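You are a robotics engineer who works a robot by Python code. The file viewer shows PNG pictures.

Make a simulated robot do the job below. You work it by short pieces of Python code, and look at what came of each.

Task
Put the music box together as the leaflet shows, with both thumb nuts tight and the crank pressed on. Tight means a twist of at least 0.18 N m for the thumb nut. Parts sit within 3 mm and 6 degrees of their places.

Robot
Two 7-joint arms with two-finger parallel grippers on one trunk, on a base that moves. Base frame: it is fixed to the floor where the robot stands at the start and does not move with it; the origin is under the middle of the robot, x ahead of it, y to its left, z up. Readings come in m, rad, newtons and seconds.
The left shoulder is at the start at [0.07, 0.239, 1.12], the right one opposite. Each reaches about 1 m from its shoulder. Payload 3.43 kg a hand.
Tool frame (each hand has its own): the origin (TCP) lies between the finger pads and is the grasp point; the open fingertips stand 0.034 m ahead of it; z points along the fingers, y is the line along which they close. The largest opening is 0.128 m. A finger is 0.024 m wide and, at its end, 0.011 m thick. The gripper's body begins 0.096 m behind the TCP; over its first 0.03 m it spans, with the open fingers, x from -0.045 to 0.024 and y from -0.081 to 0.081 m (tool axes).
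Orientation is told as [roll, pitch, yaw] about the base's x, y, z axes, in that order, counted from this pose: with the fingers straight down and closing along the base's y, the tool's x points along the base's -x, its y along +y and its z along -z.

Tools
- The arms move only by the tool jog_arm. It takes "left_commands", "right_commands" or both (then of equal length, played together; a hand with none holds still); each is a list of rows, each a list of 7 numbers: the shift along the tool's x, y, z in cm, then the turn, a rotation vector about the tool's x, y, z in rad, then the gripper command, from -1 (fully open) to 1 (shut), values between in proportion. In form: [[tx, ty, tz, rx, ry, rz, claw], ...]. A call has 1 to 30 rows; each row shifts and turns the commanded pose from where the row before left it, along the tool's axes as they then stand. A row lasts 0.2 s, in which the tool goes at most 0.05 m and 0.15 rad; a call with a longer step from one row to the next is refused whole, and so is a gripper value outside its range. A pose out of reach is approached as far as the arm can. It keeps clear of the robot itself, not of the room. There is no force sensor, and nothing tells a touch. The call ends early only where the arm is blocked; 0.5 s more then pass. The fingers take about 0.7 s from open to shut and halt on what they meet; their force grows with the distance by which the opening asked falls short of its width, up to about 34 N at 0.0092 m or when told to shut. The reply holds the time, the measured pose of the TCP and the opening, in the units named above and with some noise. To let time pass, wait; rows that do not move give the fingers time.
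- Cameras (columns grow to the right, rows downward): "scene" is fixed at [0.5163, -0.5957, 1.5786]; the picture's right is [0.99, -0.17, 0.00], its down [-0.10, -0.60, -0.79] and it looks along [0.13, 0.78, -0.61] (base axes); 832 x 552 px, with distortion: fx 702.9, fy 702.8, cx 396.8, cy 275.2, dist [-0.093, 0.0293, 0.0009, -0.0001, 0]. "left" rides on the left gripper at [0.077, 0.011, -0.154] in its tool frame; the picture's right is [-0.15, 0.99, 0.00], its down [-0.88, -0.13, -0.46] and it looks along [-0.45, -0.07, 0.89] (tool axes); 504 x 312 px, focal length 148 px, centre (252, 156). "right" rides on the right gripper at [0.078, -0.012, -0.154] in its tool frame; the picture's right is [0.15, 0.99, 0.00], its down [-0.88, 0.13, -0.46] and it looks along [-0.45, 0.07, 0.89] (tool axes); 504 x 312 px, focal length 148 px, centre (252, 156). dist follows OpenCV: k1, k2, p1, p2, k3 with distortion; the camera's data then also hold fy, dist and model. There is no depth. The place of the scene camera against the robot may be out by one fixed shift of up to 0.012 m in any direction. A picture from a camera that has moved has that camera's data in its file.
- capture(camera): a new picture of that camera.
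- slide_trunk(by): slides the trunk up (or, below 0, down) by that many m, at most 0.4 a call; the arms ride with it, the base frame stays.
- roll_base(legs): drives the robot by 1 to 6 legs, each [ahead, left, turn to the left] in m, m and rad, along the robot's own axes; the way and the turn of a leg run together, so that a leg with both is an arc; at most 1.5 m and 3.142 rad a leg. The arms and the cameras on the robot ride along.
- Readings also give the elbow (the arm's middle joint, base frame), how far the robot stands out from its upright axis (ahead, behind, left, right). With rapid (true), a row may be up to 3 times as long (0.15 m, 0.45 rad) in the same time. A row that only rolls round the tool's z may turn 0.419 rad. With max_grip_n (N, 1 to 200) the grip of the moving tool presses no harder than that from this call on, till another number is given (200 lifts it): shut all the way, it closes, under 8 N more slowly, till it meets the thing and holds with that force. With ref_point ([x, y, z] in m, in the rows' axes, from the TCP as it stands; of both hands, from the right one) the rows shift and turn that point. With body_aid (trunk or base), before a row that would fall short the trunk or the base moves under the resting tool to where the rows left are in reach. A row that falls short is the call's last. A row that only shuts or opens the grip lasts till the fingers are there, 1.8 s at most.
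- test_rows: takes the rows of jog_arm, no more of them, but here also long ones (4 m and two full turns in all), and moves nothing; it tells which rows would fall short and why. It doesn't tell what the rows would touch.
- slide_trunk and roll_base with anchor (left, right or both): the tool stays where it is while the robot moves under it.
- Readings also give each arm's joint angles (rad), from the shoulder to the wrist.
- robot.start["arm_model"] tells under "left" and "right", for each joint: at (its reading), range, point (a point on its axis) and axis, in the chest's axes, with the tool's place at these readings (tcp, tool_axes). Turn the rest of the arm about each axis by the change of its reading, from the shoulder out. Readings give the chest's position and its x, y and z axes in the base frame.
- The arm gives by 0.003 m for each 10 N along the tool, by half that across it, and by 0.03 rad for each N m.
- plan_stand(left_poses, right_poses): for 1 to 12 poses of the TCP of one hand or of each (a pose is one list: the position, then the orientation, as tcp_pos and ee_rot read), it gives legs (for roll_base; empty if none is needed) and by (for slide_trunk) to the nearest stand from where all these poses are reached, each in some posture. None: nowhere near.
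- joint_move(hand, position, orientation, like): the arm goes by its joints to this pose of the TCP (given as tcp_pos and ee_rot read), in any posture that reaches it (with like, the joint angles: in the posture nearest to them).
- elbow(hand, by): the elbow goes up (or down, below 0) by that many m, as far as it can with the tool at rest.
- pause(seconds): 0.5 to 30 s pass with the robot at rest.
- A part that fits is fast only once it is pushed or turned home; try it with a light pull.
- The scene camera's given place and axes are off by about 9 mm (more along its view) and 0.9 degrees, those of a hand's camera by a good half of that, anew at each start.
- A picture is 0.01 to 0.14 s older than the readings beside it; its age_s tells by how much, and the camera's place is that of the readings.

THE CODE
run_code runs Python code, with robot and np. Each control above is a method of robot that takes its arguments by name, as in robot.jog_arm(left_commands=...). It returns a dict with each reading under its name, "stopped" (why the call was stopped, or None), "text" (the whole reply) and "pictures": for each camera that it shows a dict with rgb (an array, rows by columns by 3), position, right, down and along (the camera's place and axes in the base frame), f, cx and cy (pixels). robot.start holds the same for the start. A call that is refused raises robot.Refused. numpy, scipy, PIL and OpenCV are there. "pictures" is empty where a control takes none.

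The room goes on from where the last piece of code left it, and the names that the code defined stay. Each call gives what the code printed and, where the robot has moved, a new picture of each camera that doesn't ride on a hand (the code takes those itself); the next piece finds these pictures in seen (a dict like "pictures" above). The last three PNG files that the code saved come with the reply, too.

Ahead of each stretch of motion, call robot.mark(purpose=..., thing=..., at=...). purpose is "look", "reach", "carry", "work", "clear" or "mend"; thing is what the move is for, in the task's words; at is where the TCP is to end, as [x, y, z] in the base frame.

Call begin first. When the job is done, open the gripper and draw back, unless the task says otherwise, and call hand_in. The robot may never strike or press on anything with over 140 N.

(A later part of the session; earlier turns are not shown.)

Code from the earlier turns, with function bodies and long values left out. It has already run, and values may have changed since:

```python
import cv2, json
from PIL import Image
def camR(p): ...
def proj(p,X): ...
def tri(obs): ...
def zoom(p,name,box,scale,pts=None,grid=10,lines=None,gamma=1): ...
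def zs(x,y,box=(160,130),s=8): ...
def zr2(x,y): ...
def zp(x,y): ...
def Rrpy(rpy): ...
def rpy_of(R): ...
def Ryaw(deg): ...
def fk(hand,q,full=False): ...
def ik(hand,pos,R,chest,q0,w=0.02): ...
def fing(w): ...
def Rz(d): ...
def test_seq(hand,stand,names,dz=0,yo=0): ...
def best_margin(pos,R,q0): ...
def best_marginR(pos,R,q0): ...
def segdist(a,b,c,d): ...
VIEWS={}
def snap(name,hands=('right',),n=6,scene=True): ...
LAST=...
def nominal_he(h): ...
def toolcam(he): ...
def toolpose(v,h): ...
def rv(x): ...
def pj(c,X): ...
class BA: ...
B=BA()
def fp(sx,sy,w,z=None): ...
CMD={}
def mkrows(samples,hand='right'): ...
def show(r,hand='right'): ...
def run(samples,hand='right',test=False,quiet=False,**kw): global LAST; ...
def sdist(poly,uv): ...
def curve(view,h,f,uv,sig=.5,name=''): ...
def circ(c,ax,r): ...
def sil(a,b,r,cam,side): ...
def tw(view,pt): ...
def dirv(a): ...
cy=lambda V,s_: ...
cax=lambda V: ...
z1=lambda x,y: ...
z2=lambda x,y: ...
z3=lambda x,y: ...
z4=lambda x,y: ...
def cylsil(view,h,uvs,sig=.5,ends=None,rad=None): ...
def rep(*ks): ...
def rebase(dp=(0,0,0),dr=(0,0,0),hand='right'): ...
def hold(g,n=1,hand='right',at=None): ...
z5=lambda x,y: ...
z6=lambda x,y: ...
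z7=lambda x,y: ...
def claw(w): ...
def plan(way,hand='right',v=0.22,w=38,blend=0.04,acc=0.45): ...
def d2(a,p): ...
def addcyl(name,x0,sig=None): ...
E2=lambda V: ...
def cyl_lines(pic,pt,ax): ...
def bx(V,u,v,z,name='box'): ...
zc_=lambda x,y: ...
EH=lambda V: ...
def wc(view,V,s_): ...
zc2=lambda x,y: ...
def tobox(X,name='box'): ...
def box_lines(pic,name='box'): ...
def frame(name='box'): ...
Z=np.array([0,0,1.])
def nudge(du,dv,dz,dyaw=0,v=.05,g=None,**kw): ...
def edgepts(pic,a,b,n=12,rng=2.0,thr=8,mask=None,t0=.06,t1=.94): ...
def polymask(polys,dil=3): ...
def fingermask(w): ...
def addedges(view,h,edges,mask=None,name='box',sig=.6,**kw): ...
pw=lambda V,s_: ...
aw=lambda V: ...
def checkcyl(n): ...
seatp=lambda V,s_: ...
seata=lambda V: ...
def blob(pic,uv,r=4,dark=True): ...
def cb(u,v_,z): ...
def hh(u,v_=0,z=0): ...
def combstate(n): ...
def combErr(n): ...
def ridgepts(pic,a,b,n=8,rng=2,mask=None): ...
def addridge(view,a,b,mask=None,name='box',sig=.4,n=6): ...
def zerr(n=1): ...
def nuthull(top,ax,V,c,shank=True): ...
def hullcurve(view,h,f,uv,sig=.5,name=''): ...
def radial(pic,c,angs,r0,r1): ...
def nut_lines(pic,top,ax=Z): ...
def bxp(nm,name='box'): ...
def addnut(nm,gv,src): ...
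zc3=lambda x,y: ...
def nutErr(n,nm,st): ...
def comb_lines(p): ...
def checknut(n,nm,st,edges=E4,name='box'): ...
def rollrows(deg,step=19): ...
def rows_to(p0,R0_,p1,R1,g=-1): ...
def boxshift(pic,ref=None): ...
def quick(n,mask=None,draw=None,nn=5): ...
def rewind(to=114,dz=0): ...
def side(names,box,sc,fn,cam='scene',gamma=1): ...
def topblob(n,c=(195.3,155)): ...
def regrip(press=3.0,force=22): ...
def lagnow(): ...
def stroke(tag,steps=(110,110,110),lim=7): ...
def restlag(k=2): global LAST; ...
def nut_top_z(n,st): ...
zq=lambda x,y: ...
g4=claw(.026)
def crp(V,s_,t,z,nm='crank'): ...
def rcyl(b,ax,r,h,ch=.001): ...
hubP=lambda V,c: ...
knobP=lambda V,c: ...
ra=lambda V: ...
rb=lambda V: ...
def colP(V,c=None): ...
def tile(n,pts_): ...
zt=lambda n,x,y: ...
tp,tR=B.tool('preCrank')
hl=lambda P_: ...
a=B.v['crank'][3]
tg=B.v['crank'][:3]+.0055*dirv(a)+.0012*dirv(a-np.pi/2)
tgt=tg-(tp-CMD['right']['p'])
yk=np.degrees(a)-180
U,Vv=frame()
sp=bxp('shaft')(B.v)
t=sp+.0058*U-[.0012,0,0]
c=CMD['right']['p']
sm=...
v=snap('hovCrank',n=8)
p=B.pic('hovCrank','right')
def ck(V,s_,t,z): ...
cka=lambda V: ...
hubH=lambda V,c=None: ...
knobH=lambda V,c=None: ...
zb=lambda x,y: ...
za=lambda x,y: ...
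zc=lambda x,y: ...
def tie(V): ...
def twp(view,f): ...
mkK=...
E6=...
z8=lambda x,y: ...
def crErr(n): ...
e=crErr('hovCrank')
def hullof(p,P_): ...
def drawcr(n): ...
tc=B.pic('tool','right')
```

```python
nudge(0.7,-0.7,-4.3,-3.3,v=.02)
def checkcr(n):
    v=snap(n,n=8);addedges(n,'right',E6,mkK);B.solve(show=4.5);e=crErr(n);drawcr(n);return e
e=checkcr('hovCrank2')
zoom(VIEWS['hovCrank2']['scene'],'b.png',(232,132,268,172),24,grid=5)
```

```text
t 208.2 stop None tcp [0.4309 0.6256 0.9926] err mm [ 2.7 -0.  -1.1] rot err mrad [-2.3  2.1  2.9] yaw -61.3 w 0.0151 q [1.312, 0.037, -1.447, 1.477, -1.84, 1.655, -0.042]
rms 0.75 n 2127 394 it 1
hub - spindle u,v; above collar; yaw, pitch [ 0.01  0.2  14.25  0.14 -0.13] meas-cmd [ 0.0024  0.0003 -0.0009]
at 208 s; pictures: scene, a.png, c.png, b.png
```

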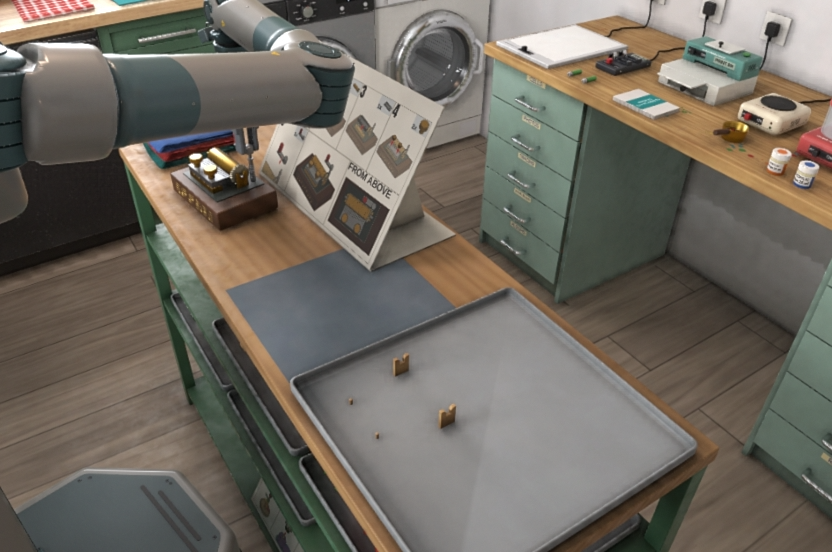

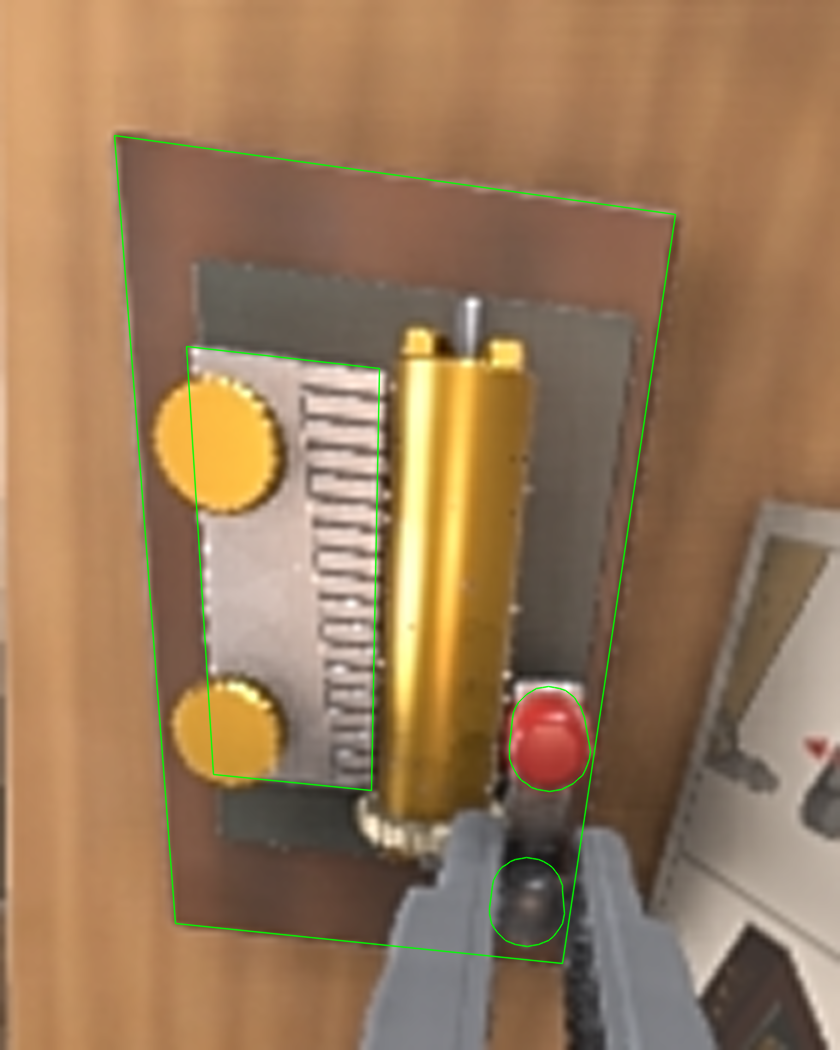

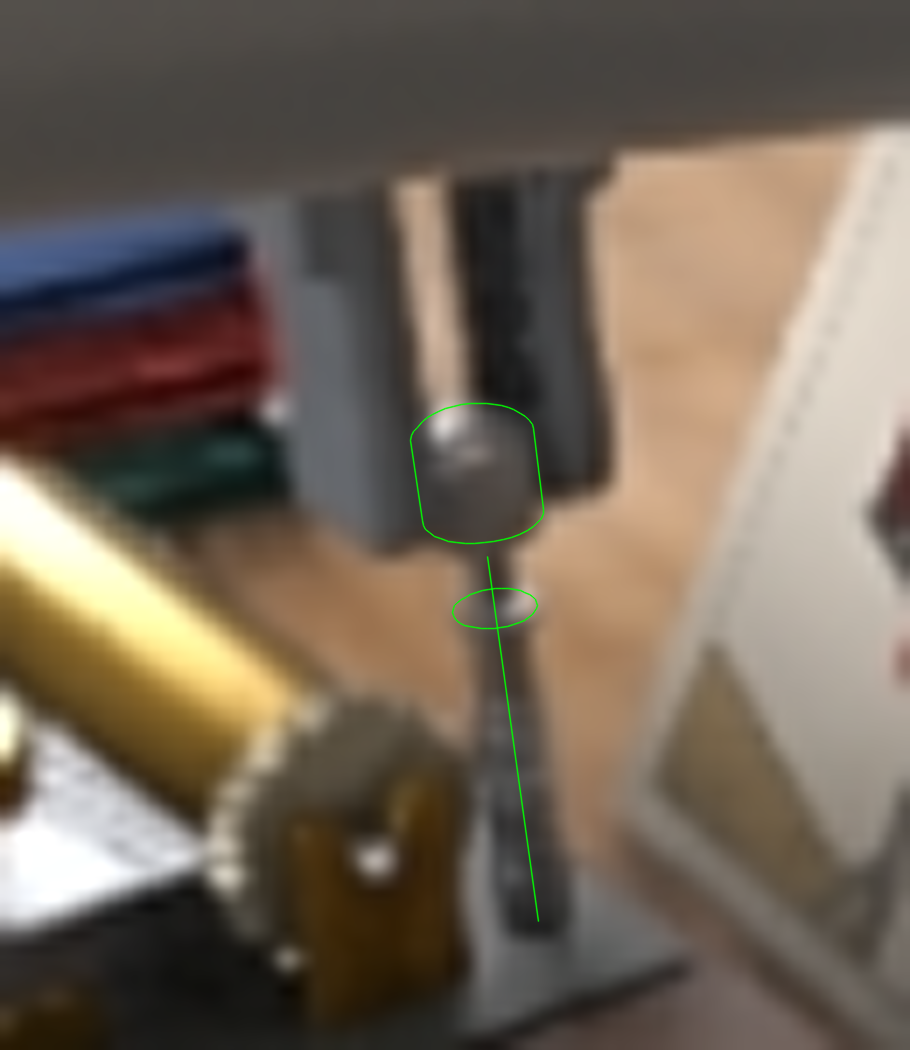

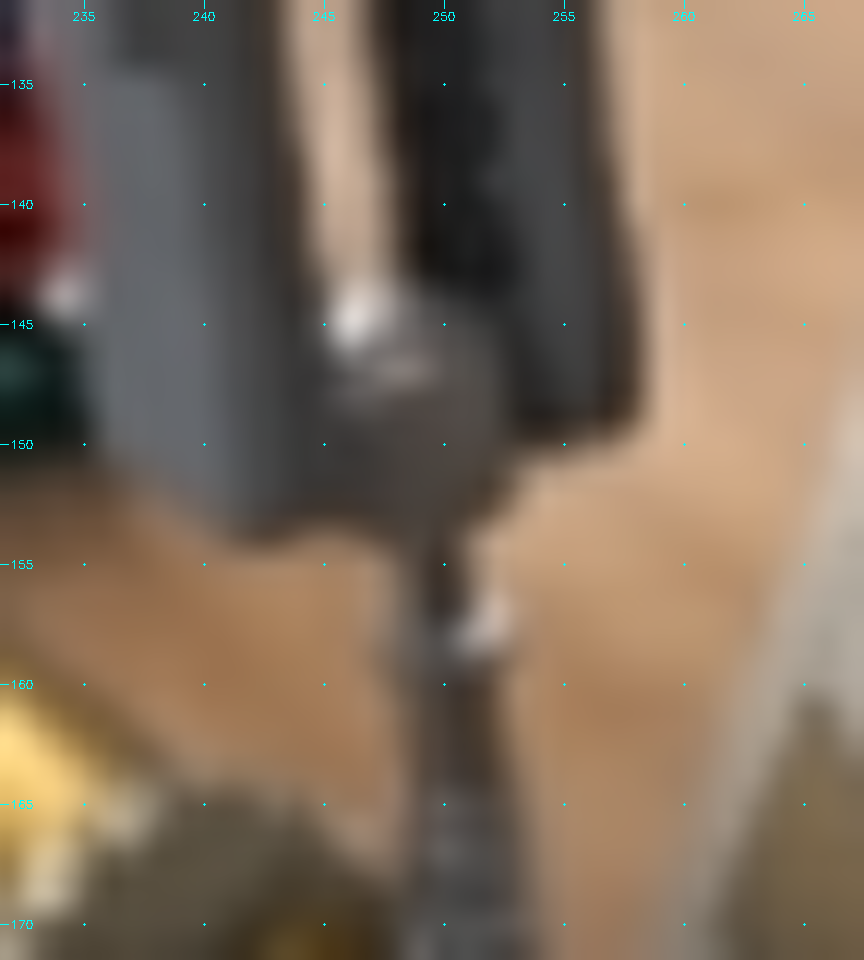

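```python
nudge(0,-0.1,-7.0,v=.012);e=zerr();print(e)
if e[2]<0.8:
    robot.mark(purpose='work',thing='crank',at=[float(t[0]),float(t[1]),0.978])
    nudge(0,0,-7.0,v=.012);print(zerr())
e=checkcr('onCrank')
side(['hovCrank2','onCrank'],(235,108,275,162),15,'b.png','right')
```

```text
t 209.2 stop None tcp [0.4304 0.6268 0.9862] err mm [ 2.3  1.2 -0.5] rot err mrad [-1.4  0.4  2.9] yaw -61.3 w 0.0151 q [1.306, 0.035, -1.454, 1.473, -1.847, 1.648, -0.042]
[ 2.3308  1.3001 -0.6304]
t 210.1 stop None tcp [0.4299 0.6265 0.9819] err mm [1.8 0.9 2.2] rot err mrad [ 2.2  2.3 -3.1] yaw -61.3 w 0.0151 q [1.299, 0.037, -1.459, 1.473, -1.855, 1.639, -0.037]
[1.5948 0.5805 2.2648]
rms 0.76 n 2181 400 it 4
hub - spindle u,v; above collar; yaw, pitch [-0.08  0.01  3.32 -0.18 -0.02] meas-cmd [0.0023 0.0001 0.0022]
at 210 s; pictures: scene, a.png, c.png, b.png
```

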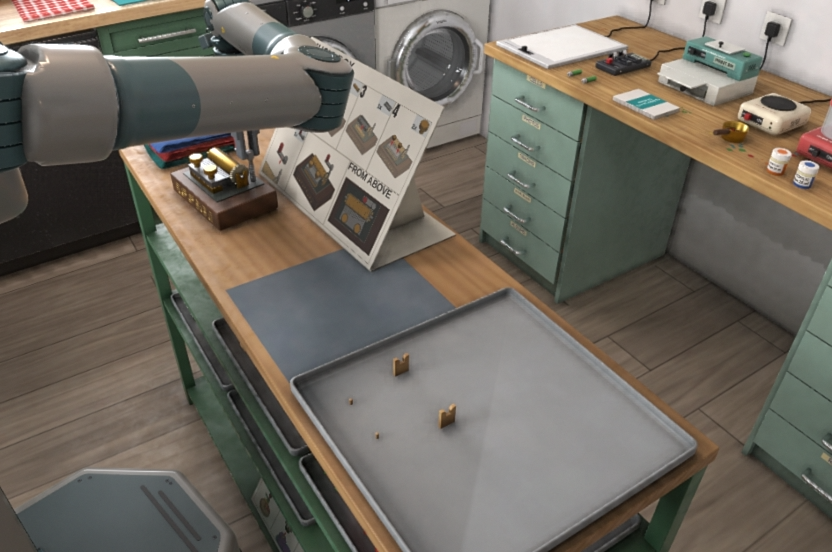

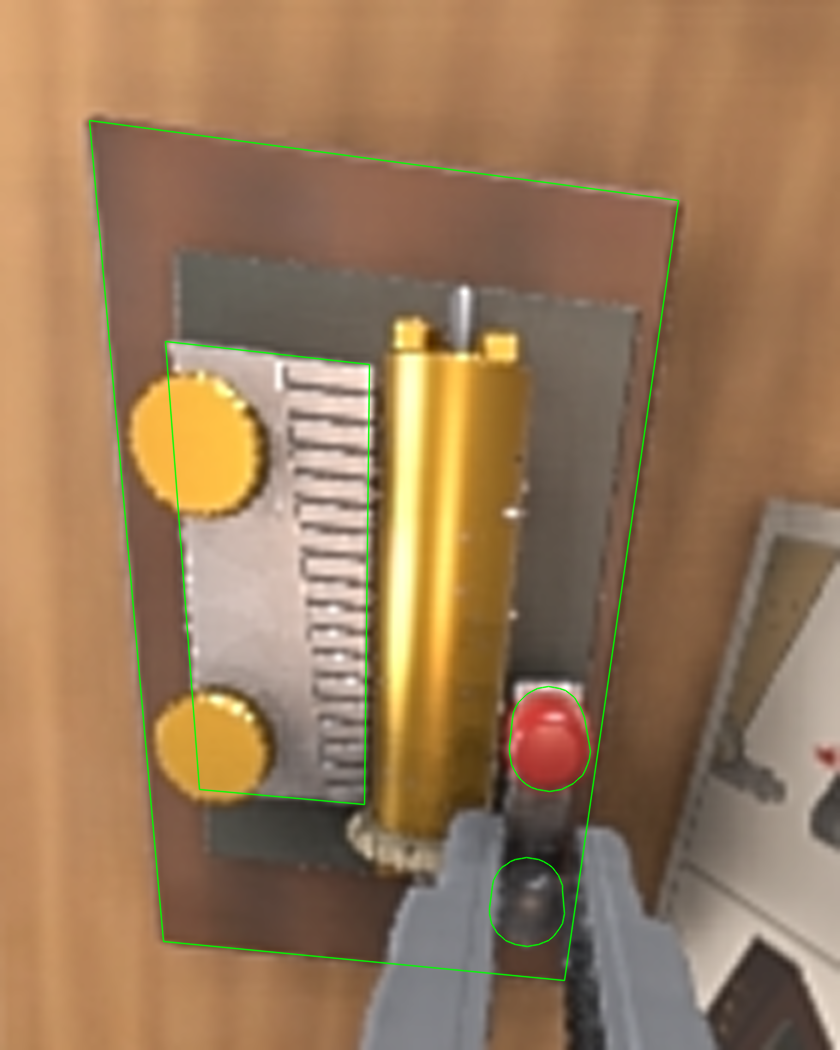

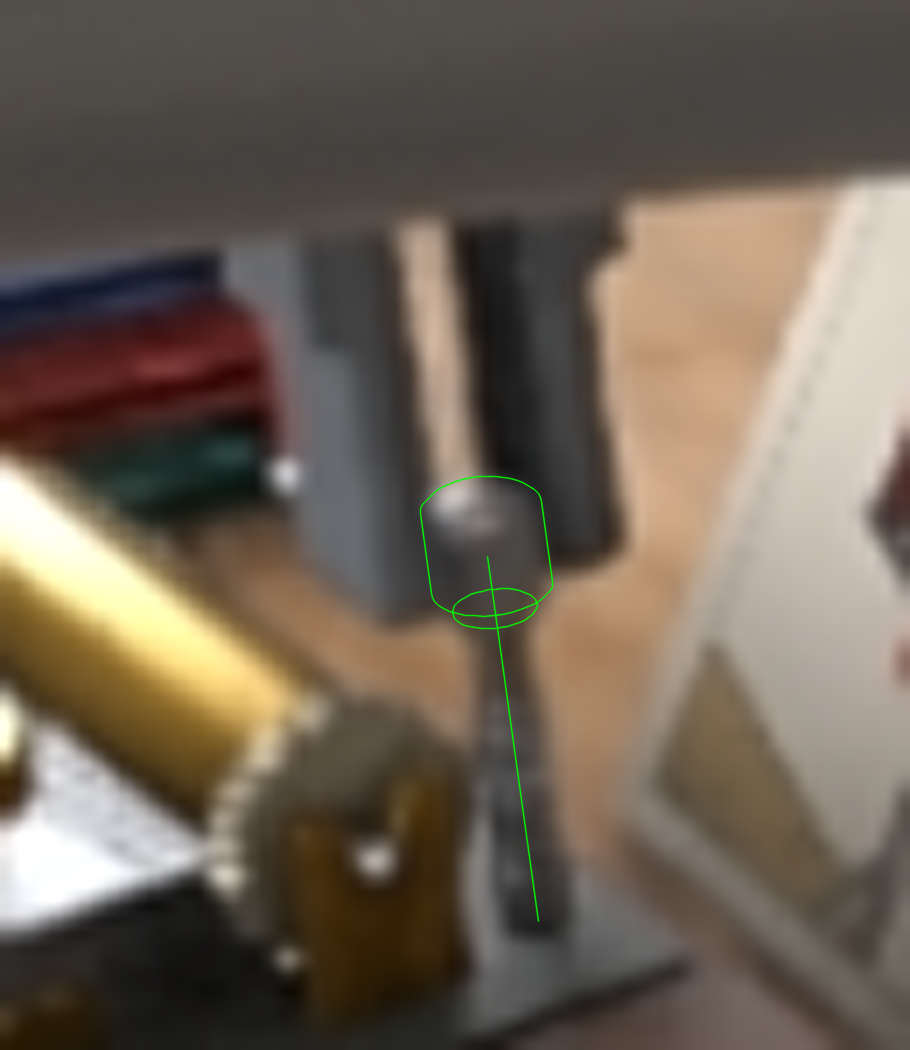

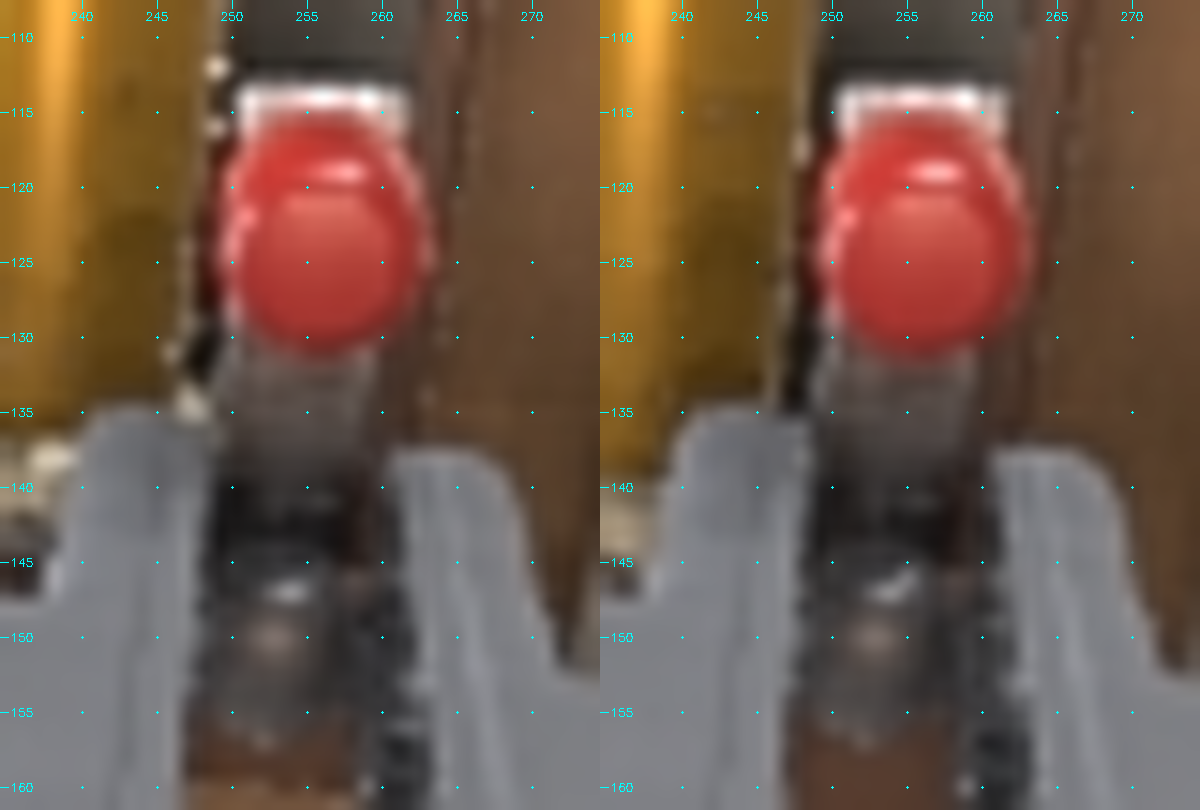

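```python
nudge(0,0,-6.0,v=.008);print(zerr())
e=checkcr('onCrank2')
side(['onCrank','onCrank2'],(235,108,275,162),15,'b.png','right')
side(['onCrank','onCrank2'],(230,135,266,175),17,'a.png')
```

```text
t 211.1 stop None tcp [0.4299 0.6265 0.9819] err mm [1.8 0.9 8.2] rot err mrad [ 1.4 -0.4 -3.1] yaw -61.3 w 0.0151 q [1.299, 0.035, -1.459, 1.466, -1.855, 1.637, -0.042]
[1.754  0.5185 8.3032]
rms 0.76 n 2234 406 it 7
hub - spindle u,v; above collar; yaw, pitch [ 0.07  0.22  3.15 -0.16 -0.09] meas-cmd [0.0023 0.0004 0.008 ]
at 211 s; pictures: scene, c.png, b.png, a.png
```

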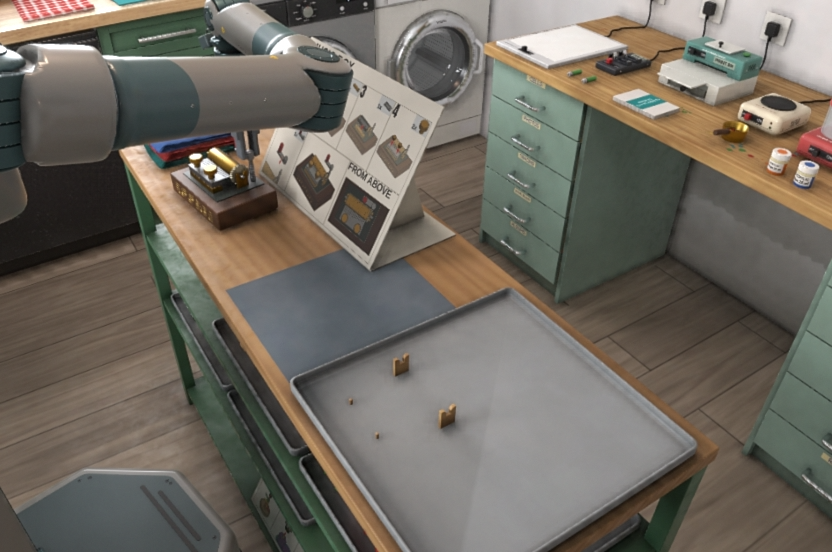

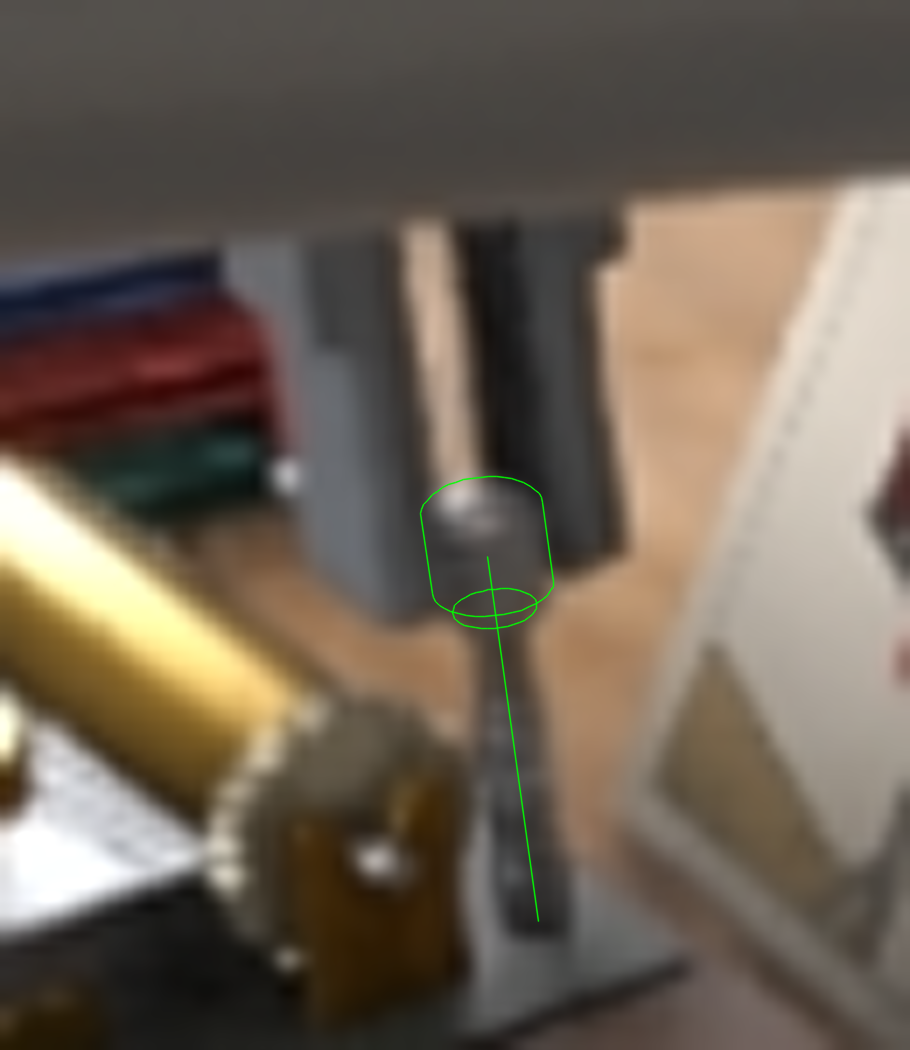

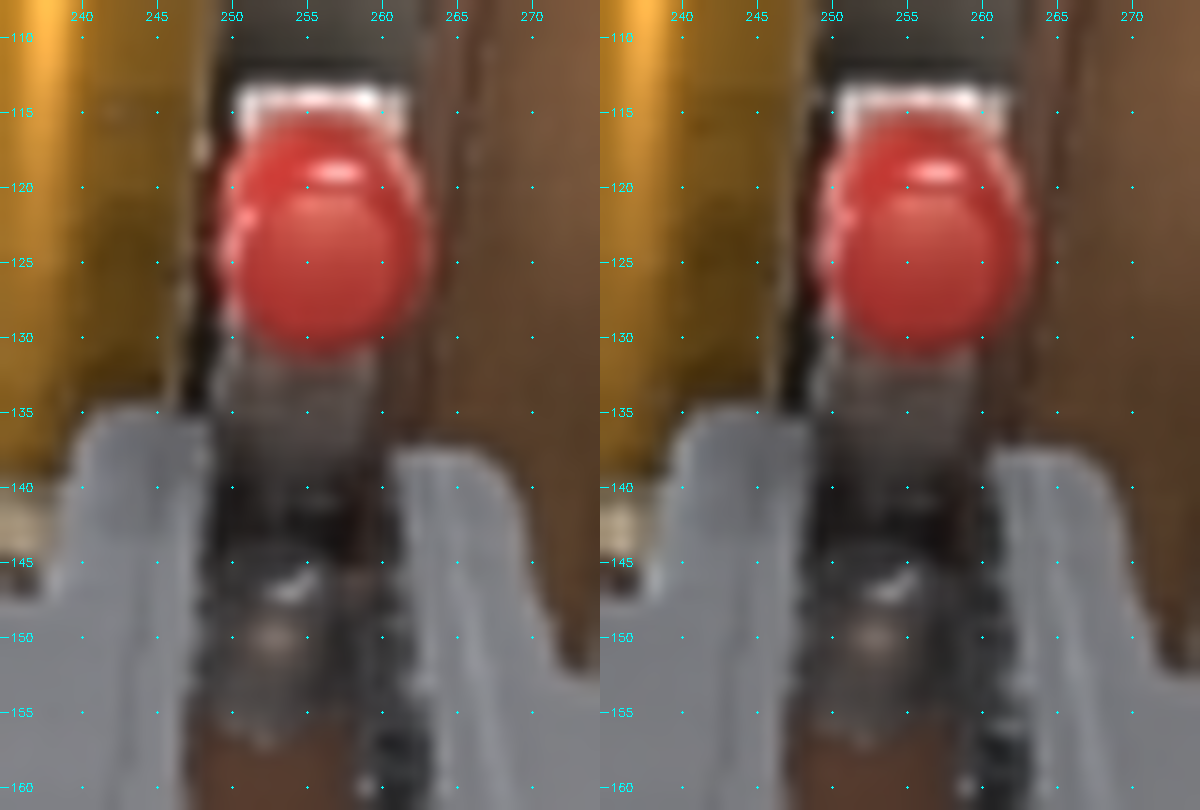

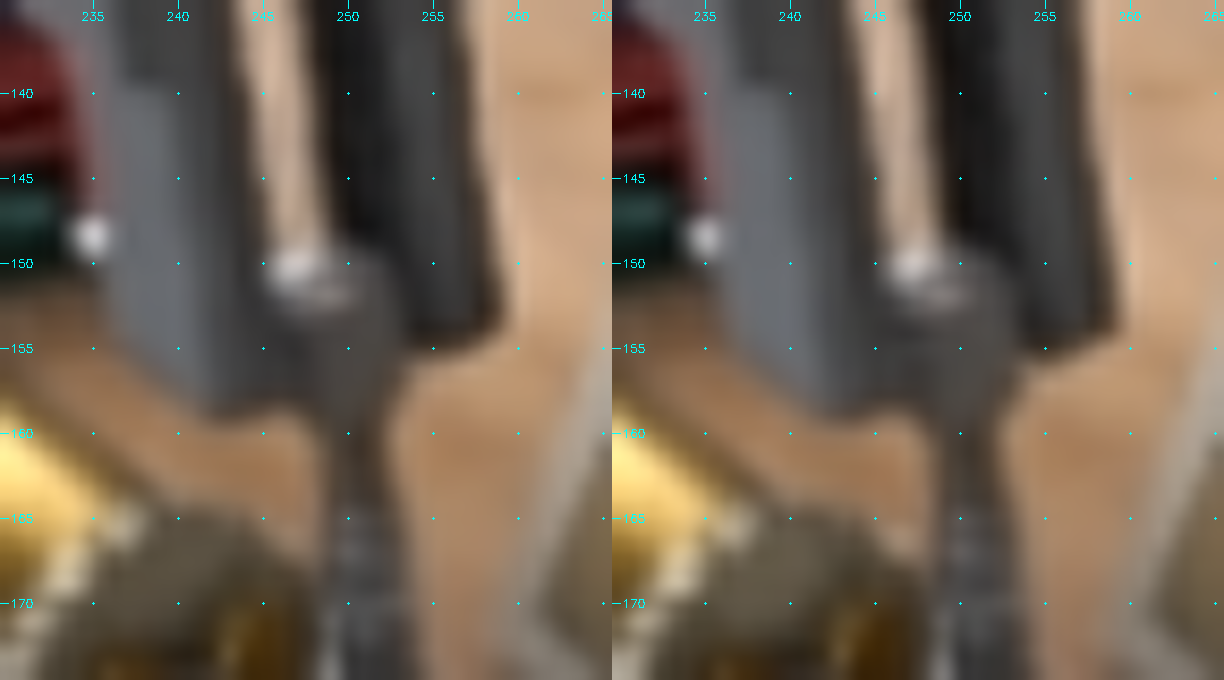

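```python
def anypic(n):
    p0_,R0_=toolpose(VIEWS[n],'right');t,Rc=B.he('right');C=Rc@R0_.T;return dict(position=p0_+R0_@t,right=C[0],down=C[1],along=C[2],f=147.9,cx=252.,cy=156.,rgb=VIEWS[n]['right']['rgb'])
ps=B.pic('hovNut2','scene')
BL=B.v['leafBL'];BR,_=tri([(ps,(371,270)),(B.pic('preCyl2','right'),(311.3,147)),(B.pic('hovComb','right'),(77,141.3))]);TL,_=tri([(ps,(311,37)),(B.pic('start','left'),(405,192))]);print(BL,BR,TL)
ex=(BR-BL);Wd=np.linalg.norm(ex);ex/=Wd;ey=TL-BL;ey-=ex*(ey@ex);Hd=np.linalg.norm(ey);ey/=Hd;print(Wd,Hd)
def rect(n,x0,x1,y0,y1,res=5000):
    p=anypic(n);X,Y=np.meshgrid(np.arange(x0,x1,1/res),np.arange(y1,y0,-1/res));P_=BL+X[...,None]*ex+Y[...,None]*ey
    c=(p['position'],camR(p),147.9,147.9,252.,156.,None);q=pj(c,P_.reshape(-1,3)).reshape(X.shape+(2,)).astype(np.float32)
    return cv2.remap(p['rgb'],q[...,0],q[...,1],cv2.INTER_CUBIC)
cand=[]
for n in VIEWS:
    if 'right' not in VIEWS[n]:continue
    p=anypic(n);c0=BL+.165*ex+.085*ey
    if (c0-p['position'])@p['along']<.03:continue
    q=proj(p,[c0,c0+.01*ey]);
    if 0<q[0,0]<504 and 0<q[0,1]<312 and not polymask(fingermask(VIEWS[n]['read']['right_grip_width']))[int(q[0,1]),int(q[0,0])]:cand.append((round(float(np.linalg.norm(q[1]-q[0])),1),n))
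cand.sort(reverse=True);print(cand[:12])
ims=[rect(n,.0,.26,0,.15,2600) for s_,n in cand[:4]]
Image.fromarray(np.concatenate([np.concatenate(ims[:2],1),np.concatenate(ims[2:4],1)],0)).save('a.png')
Image.fromarray(rect('hovCyl',0,.115,.0,.26,4200)).save('b.png')
```

```text
[0.4394 0.7265 0.8524] [0.6298 0.3503 0.852 ] [0.5732 0.7947 1.113 ]
0.42172359058281417 0.3007808703201364
[(19.3, 'nip1'), (15.2, 'u5_f'), (15.2, 't5_2'), (13.8, 'uopen3'), (13.4, 'uopen1'), (13.4, 'u0'), (13.4, 'onNut2b'), (13.3, 'uopen2'), (13.1, 'uopen4'), (12.6, 'onNut2'), (12.5, 'hovNut2b'), (12.4, 'hovNut2')]
at 211 s; pictures: a.png, b.png
```

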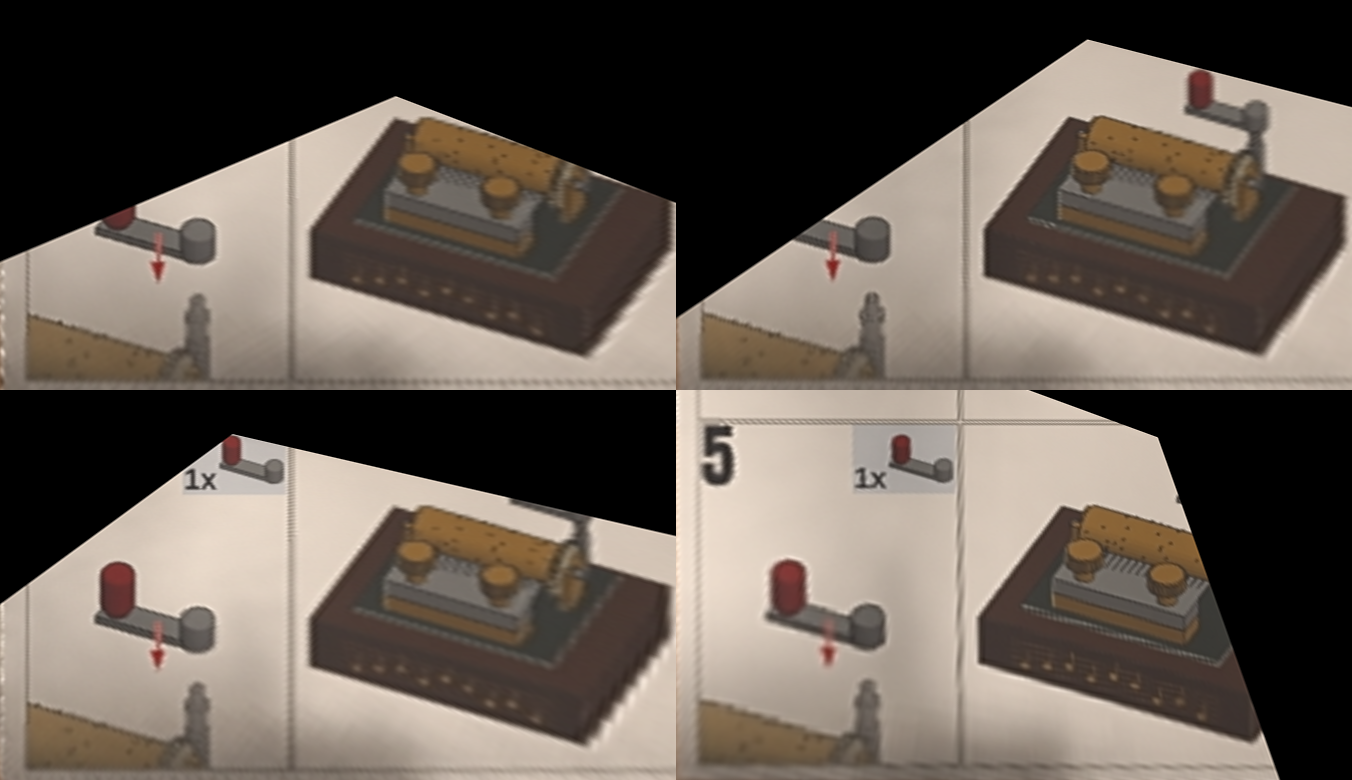

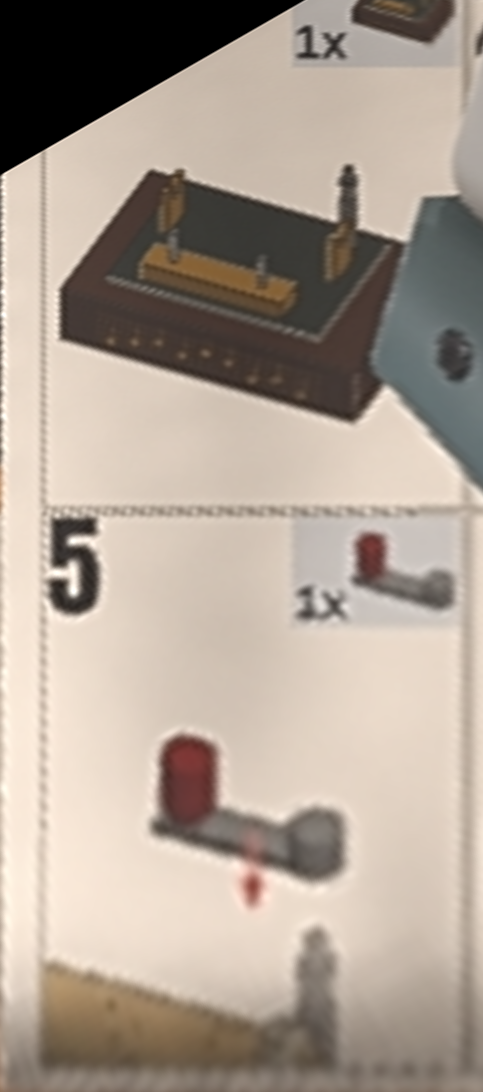

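```python
print(zerr(), CMD['right'])
import inspect
print([k for k in VIEWS.keys()])
```

```text
[1.754  0.5185 8.3032] {'p': array([0.4281, 0.6256, 0.9737]), 'R': array([[-0.4802,  0.8771,  0.    ],
       [ 0.8771,  0.4802,  0.    ],
       [ 0.    ,  0.    , -1.    ]]), 'g': 1.0, 'yaw': -61.3}
['start', 'stand', 'up', 'preCyl', 'gripCyl', 'hovCyl', 'preCyl2', 'gripCyl2', 'liftCyl2', 'hovCyl2', 'hovCyl3', 'inCyl1', 'inCyl2', 'cylDone', 'preComb', 'gripComb', 'hovComb', 'hovComb2', 'inComb', 'combDone', 'preNut1', 'gripNut1', 'hovNut1', 'hovNut1b', 'onNut1', 'onNut1b', 'onNut1c', 't1', 't1_0', 't1_1', 'pull1', 'open1', 't2_0', 't2_1', 't2_2', 'open2', 't3_0', 't3_1', 't3_2', 'open3', 't4_0', 't4_1', 't4_2', 'open4', 't5_0', 't5_1', 't5_2', 't5_f', 'preNut2', 'gripNut2', 'hovNut2', 'onNut2', 'hovNut2b', 'onNut2b', 'u0', 'u1_0', 'uopen1', 'u2_0', 'uopen2', 'u3_0', 'uopen3', 'u4_0', 'u4_1', 'uopen4', 'u5_0', 'u5_1', 'u5_2', 'u5_f', 'u5_g', 'u5_h', 'nip0', 'nip1', 'preCrank', 'gripCrank', 'hovCrank', 'hovCrank2', 'onCrank', 'onCrank2']
at 211 s; pictures: none, as the robot has not moved
```

```python
im=rect('u5_f',0,.26,0,.15,5000);Image.fromarray(im).save('a.png')
side(['hovCrank2','onCrank','onCrank2'],(230,135,266,175),14,'b.png')
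Image.fromarray(VIEWS['onCrank2']['scene']['rgb']).save('c.png')
```

```text
at 211 s; pictures: a.png, b.png, c.png
```

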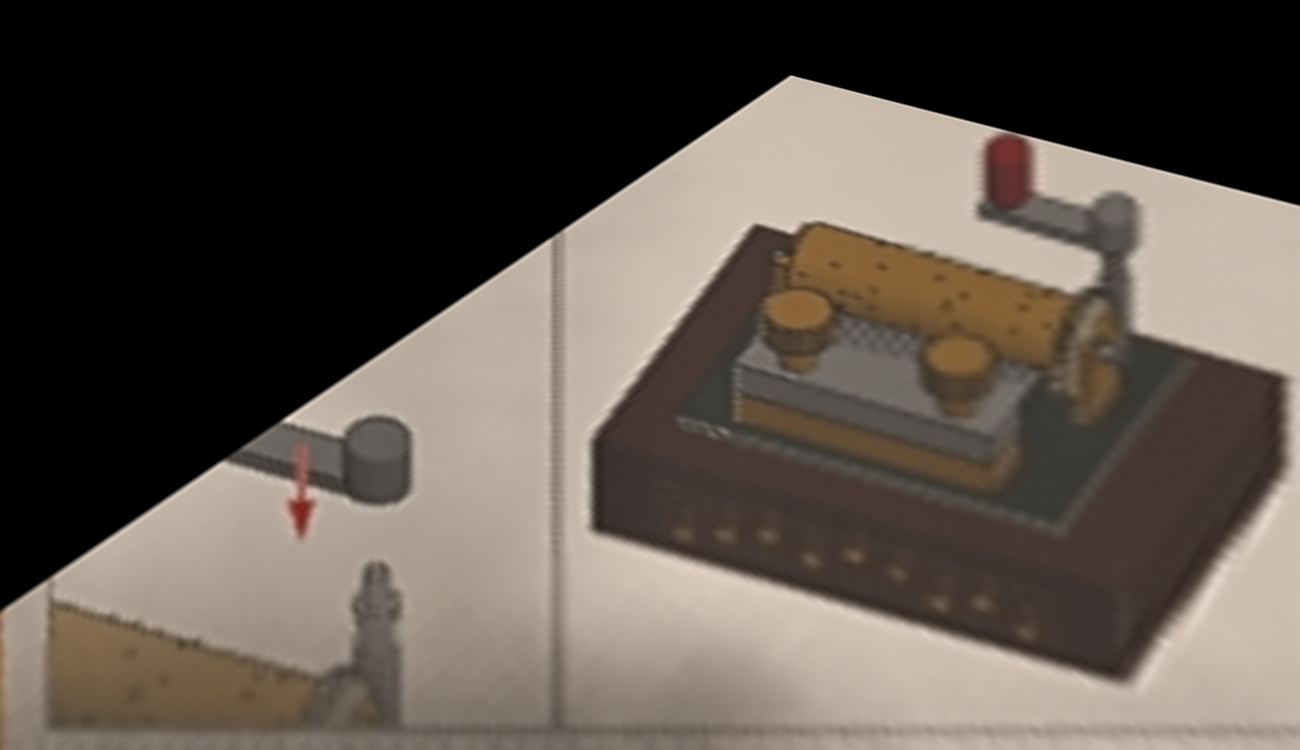

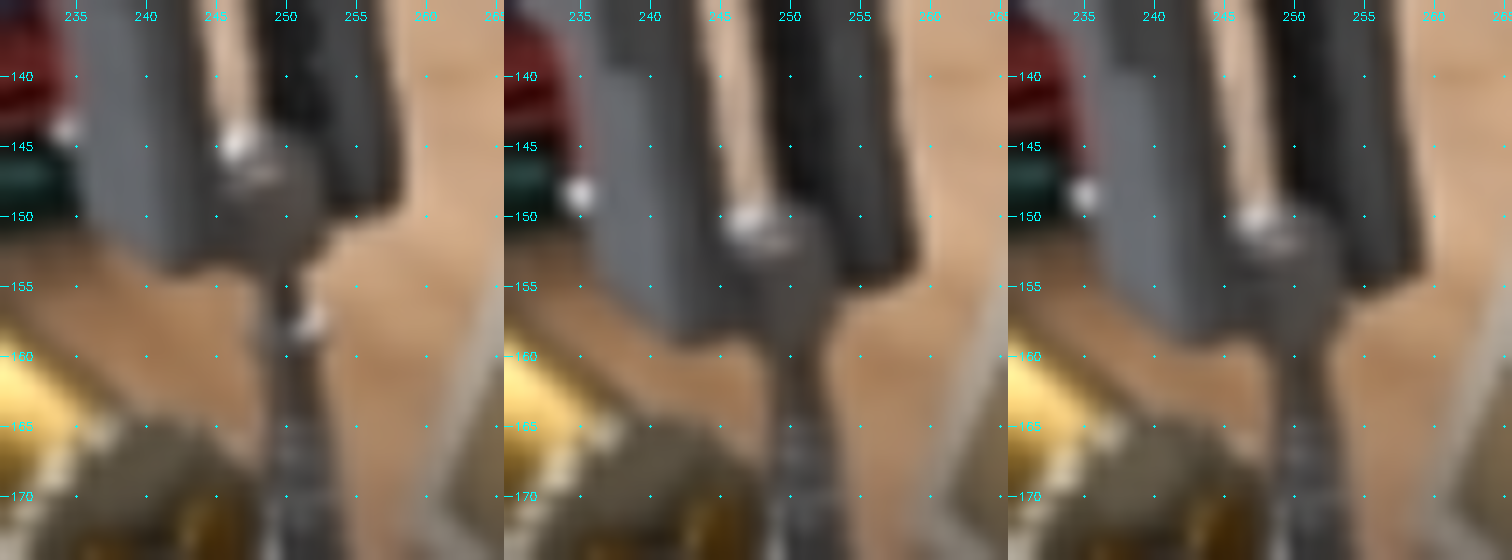

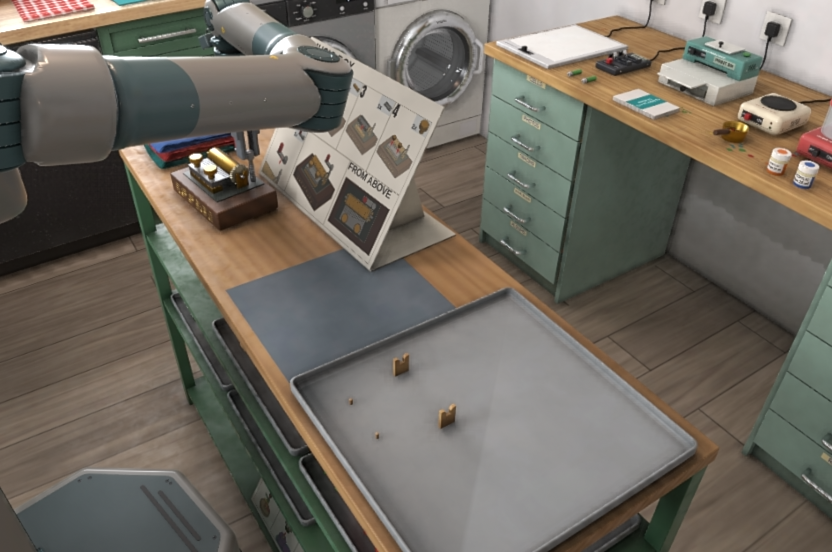

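```python
ims=[rect(n,.11,.27,0.005,.14,8000) for n in ['u5_f']]
Image.fromarray(ims[0]).save('a.png')
ims=[rect(n,.11,.27,0.005,.14,3000) for n in ['u5_2','u5_1','u5_g','u5_h','u4_1','u1_0']]
Image.fromarray(np.concatenate([np.concatenate(ims[:3],1),np.concatenate(ims[3:],1)],0)).save('b.png')
```

```text
at 211 s; pictures: a.png, b.png
```

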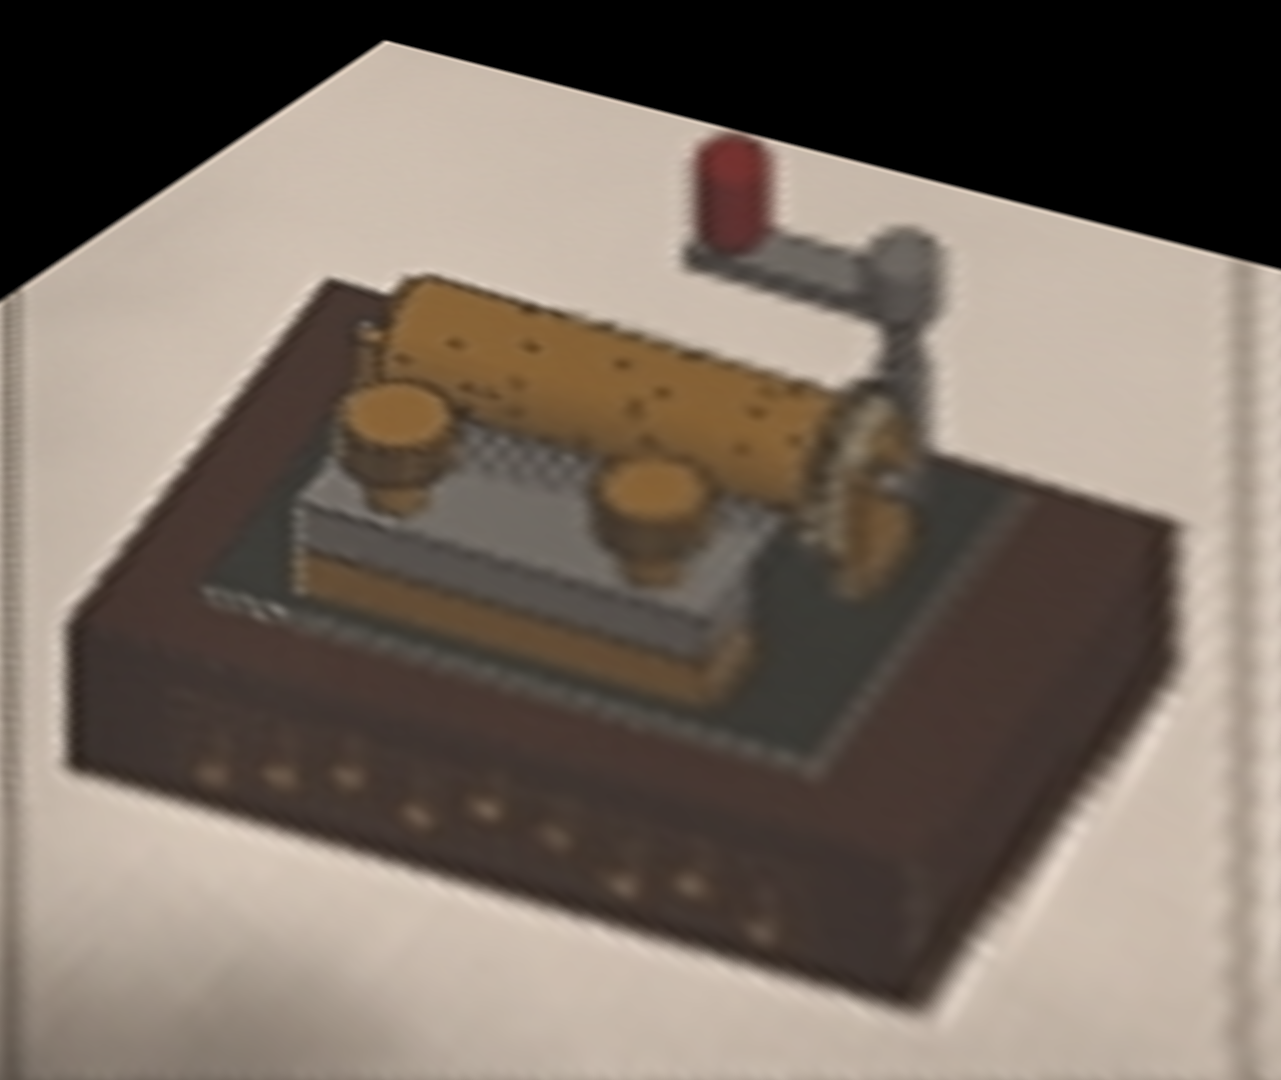

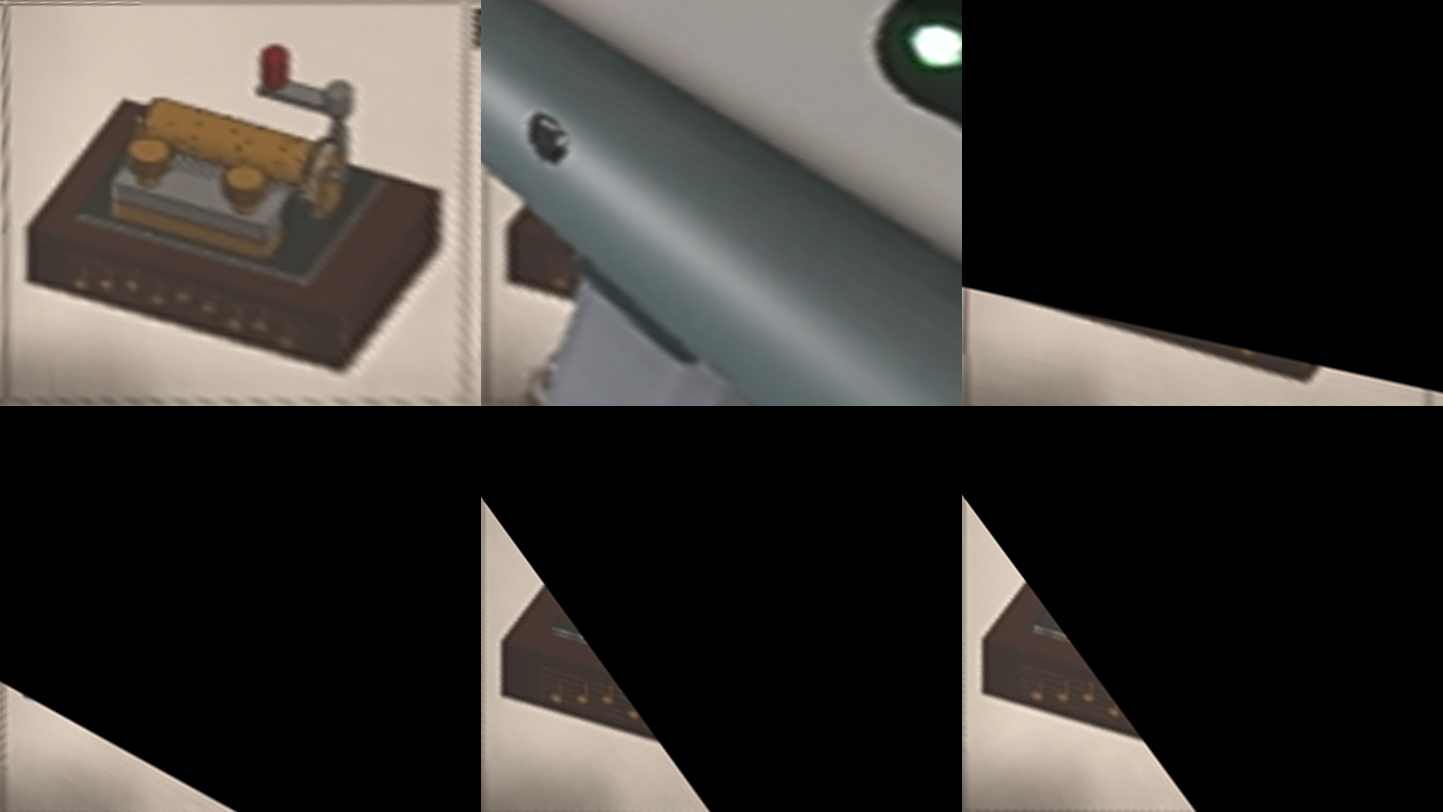

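```python
from scipy.optimize import least_squares
P3=np.array([[88.3,-82.8,-4.4],[88.3,-82.8,-41.1],[-108.9,-82.8,-41.1],[-108.9,43.8,-4.4],[-108.9,43.8,-41.1],[88.3,43.8,-4.4],[67.4,-63.2,0],[-75.2,-63.2,0],[-75.2,37.9,0],[30,-47.6,44.8],[-30,-47.6,44.8]])
Q2=np.array([[68,622],[68,765],[925,1012],[1185,522],[1180,660],[330,278],[203,588],[815,762],[1028,490],[398,413],[654,488]],float)
A_=np.c_[P3,np.ones(len(P3))];M_=np.linalg.lstsq(A_,Q2,rcond=None)[0];print(M_,(A_@M_-Q2).round(1))
for nm,uv,q in [('hubtop',(-53.5,26.3),(905,252)),('knobtop',(-13.5,26.3),(735,152))]:
    b=np.r_[uv,0,1]@M_;print(nm,b,(q[1]-b[1])/M_[2,1], 'x res',q[0]-(b[0]+M_[2,0]*(q[1]-b[1])/M_[2,1]))
print(B.v['crd'])
```

```text
[[ -4.3293  -1.2496]
 [  2.0573  -2.7457]
 [  0.0351  -3.7975]
 [622.492  492.3015]] [[ 1.7  4. ]
 [ 0.4  0.4]
 [-2.8 -0.2]
 [-1.1  2.8]
 [ 2.6  4.2]
 [ 0.2  0.4]
 [-2.3 -6.4]
 [ 3.  -2.2]
 [-2.  -7.8]
 [-1.7  2.4]
 [ 2.   2.4]]
hubtop [908.2153 486.944 ] 61.86815552658195 x res -5.385079772864856
knobtop [735.045  436.9592] 75.0387124082039 x res -2.676727728322362
[0.0082 0.0132 0.0399 0.0076 0.0264 0.0076 0.048 ]
at 211 s; pictures: none, as the robot has not moved
```

```python
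robot.mark(purpose='work',thing='crank',at=[0.429,0.626,0.978])
nudge(0,0,-6,v=.010)
print(zerr(),LAST['right_tcp_pos'],LAST['right_ee_rot'],{k:v for k,v in LAST.items() if 'open' in k or 'grip' in k})
snap('onCrank3',n=8)
side(['onCrank2','onCrank3'],(230,135,266,175),18,'b.png')
side(['onCrank2','onCrank3'],(235,108,275,162),16,'a.png',cam='right')
```

```text
t 212.2 stop None tcp [0.4303 0.6262 0.9767] err mm [2.2 0.6 9. ] rot err mrad [-0.4 -1.4 -1.1] yaw -61.3 w 0.0153 q [1.297, 0.031, -1.464, 1.459, -1.859, 1.634, -0.047]
[2.6405 0.83   9.3807] [0.4303, 0.6262, 0.9767] [0.001, -0.001, -1.071] {'left_grip_width': 0.1282, 'right_grip_width': 0.0153}
at 212 s; pictures: scene, b.png, a.png
```

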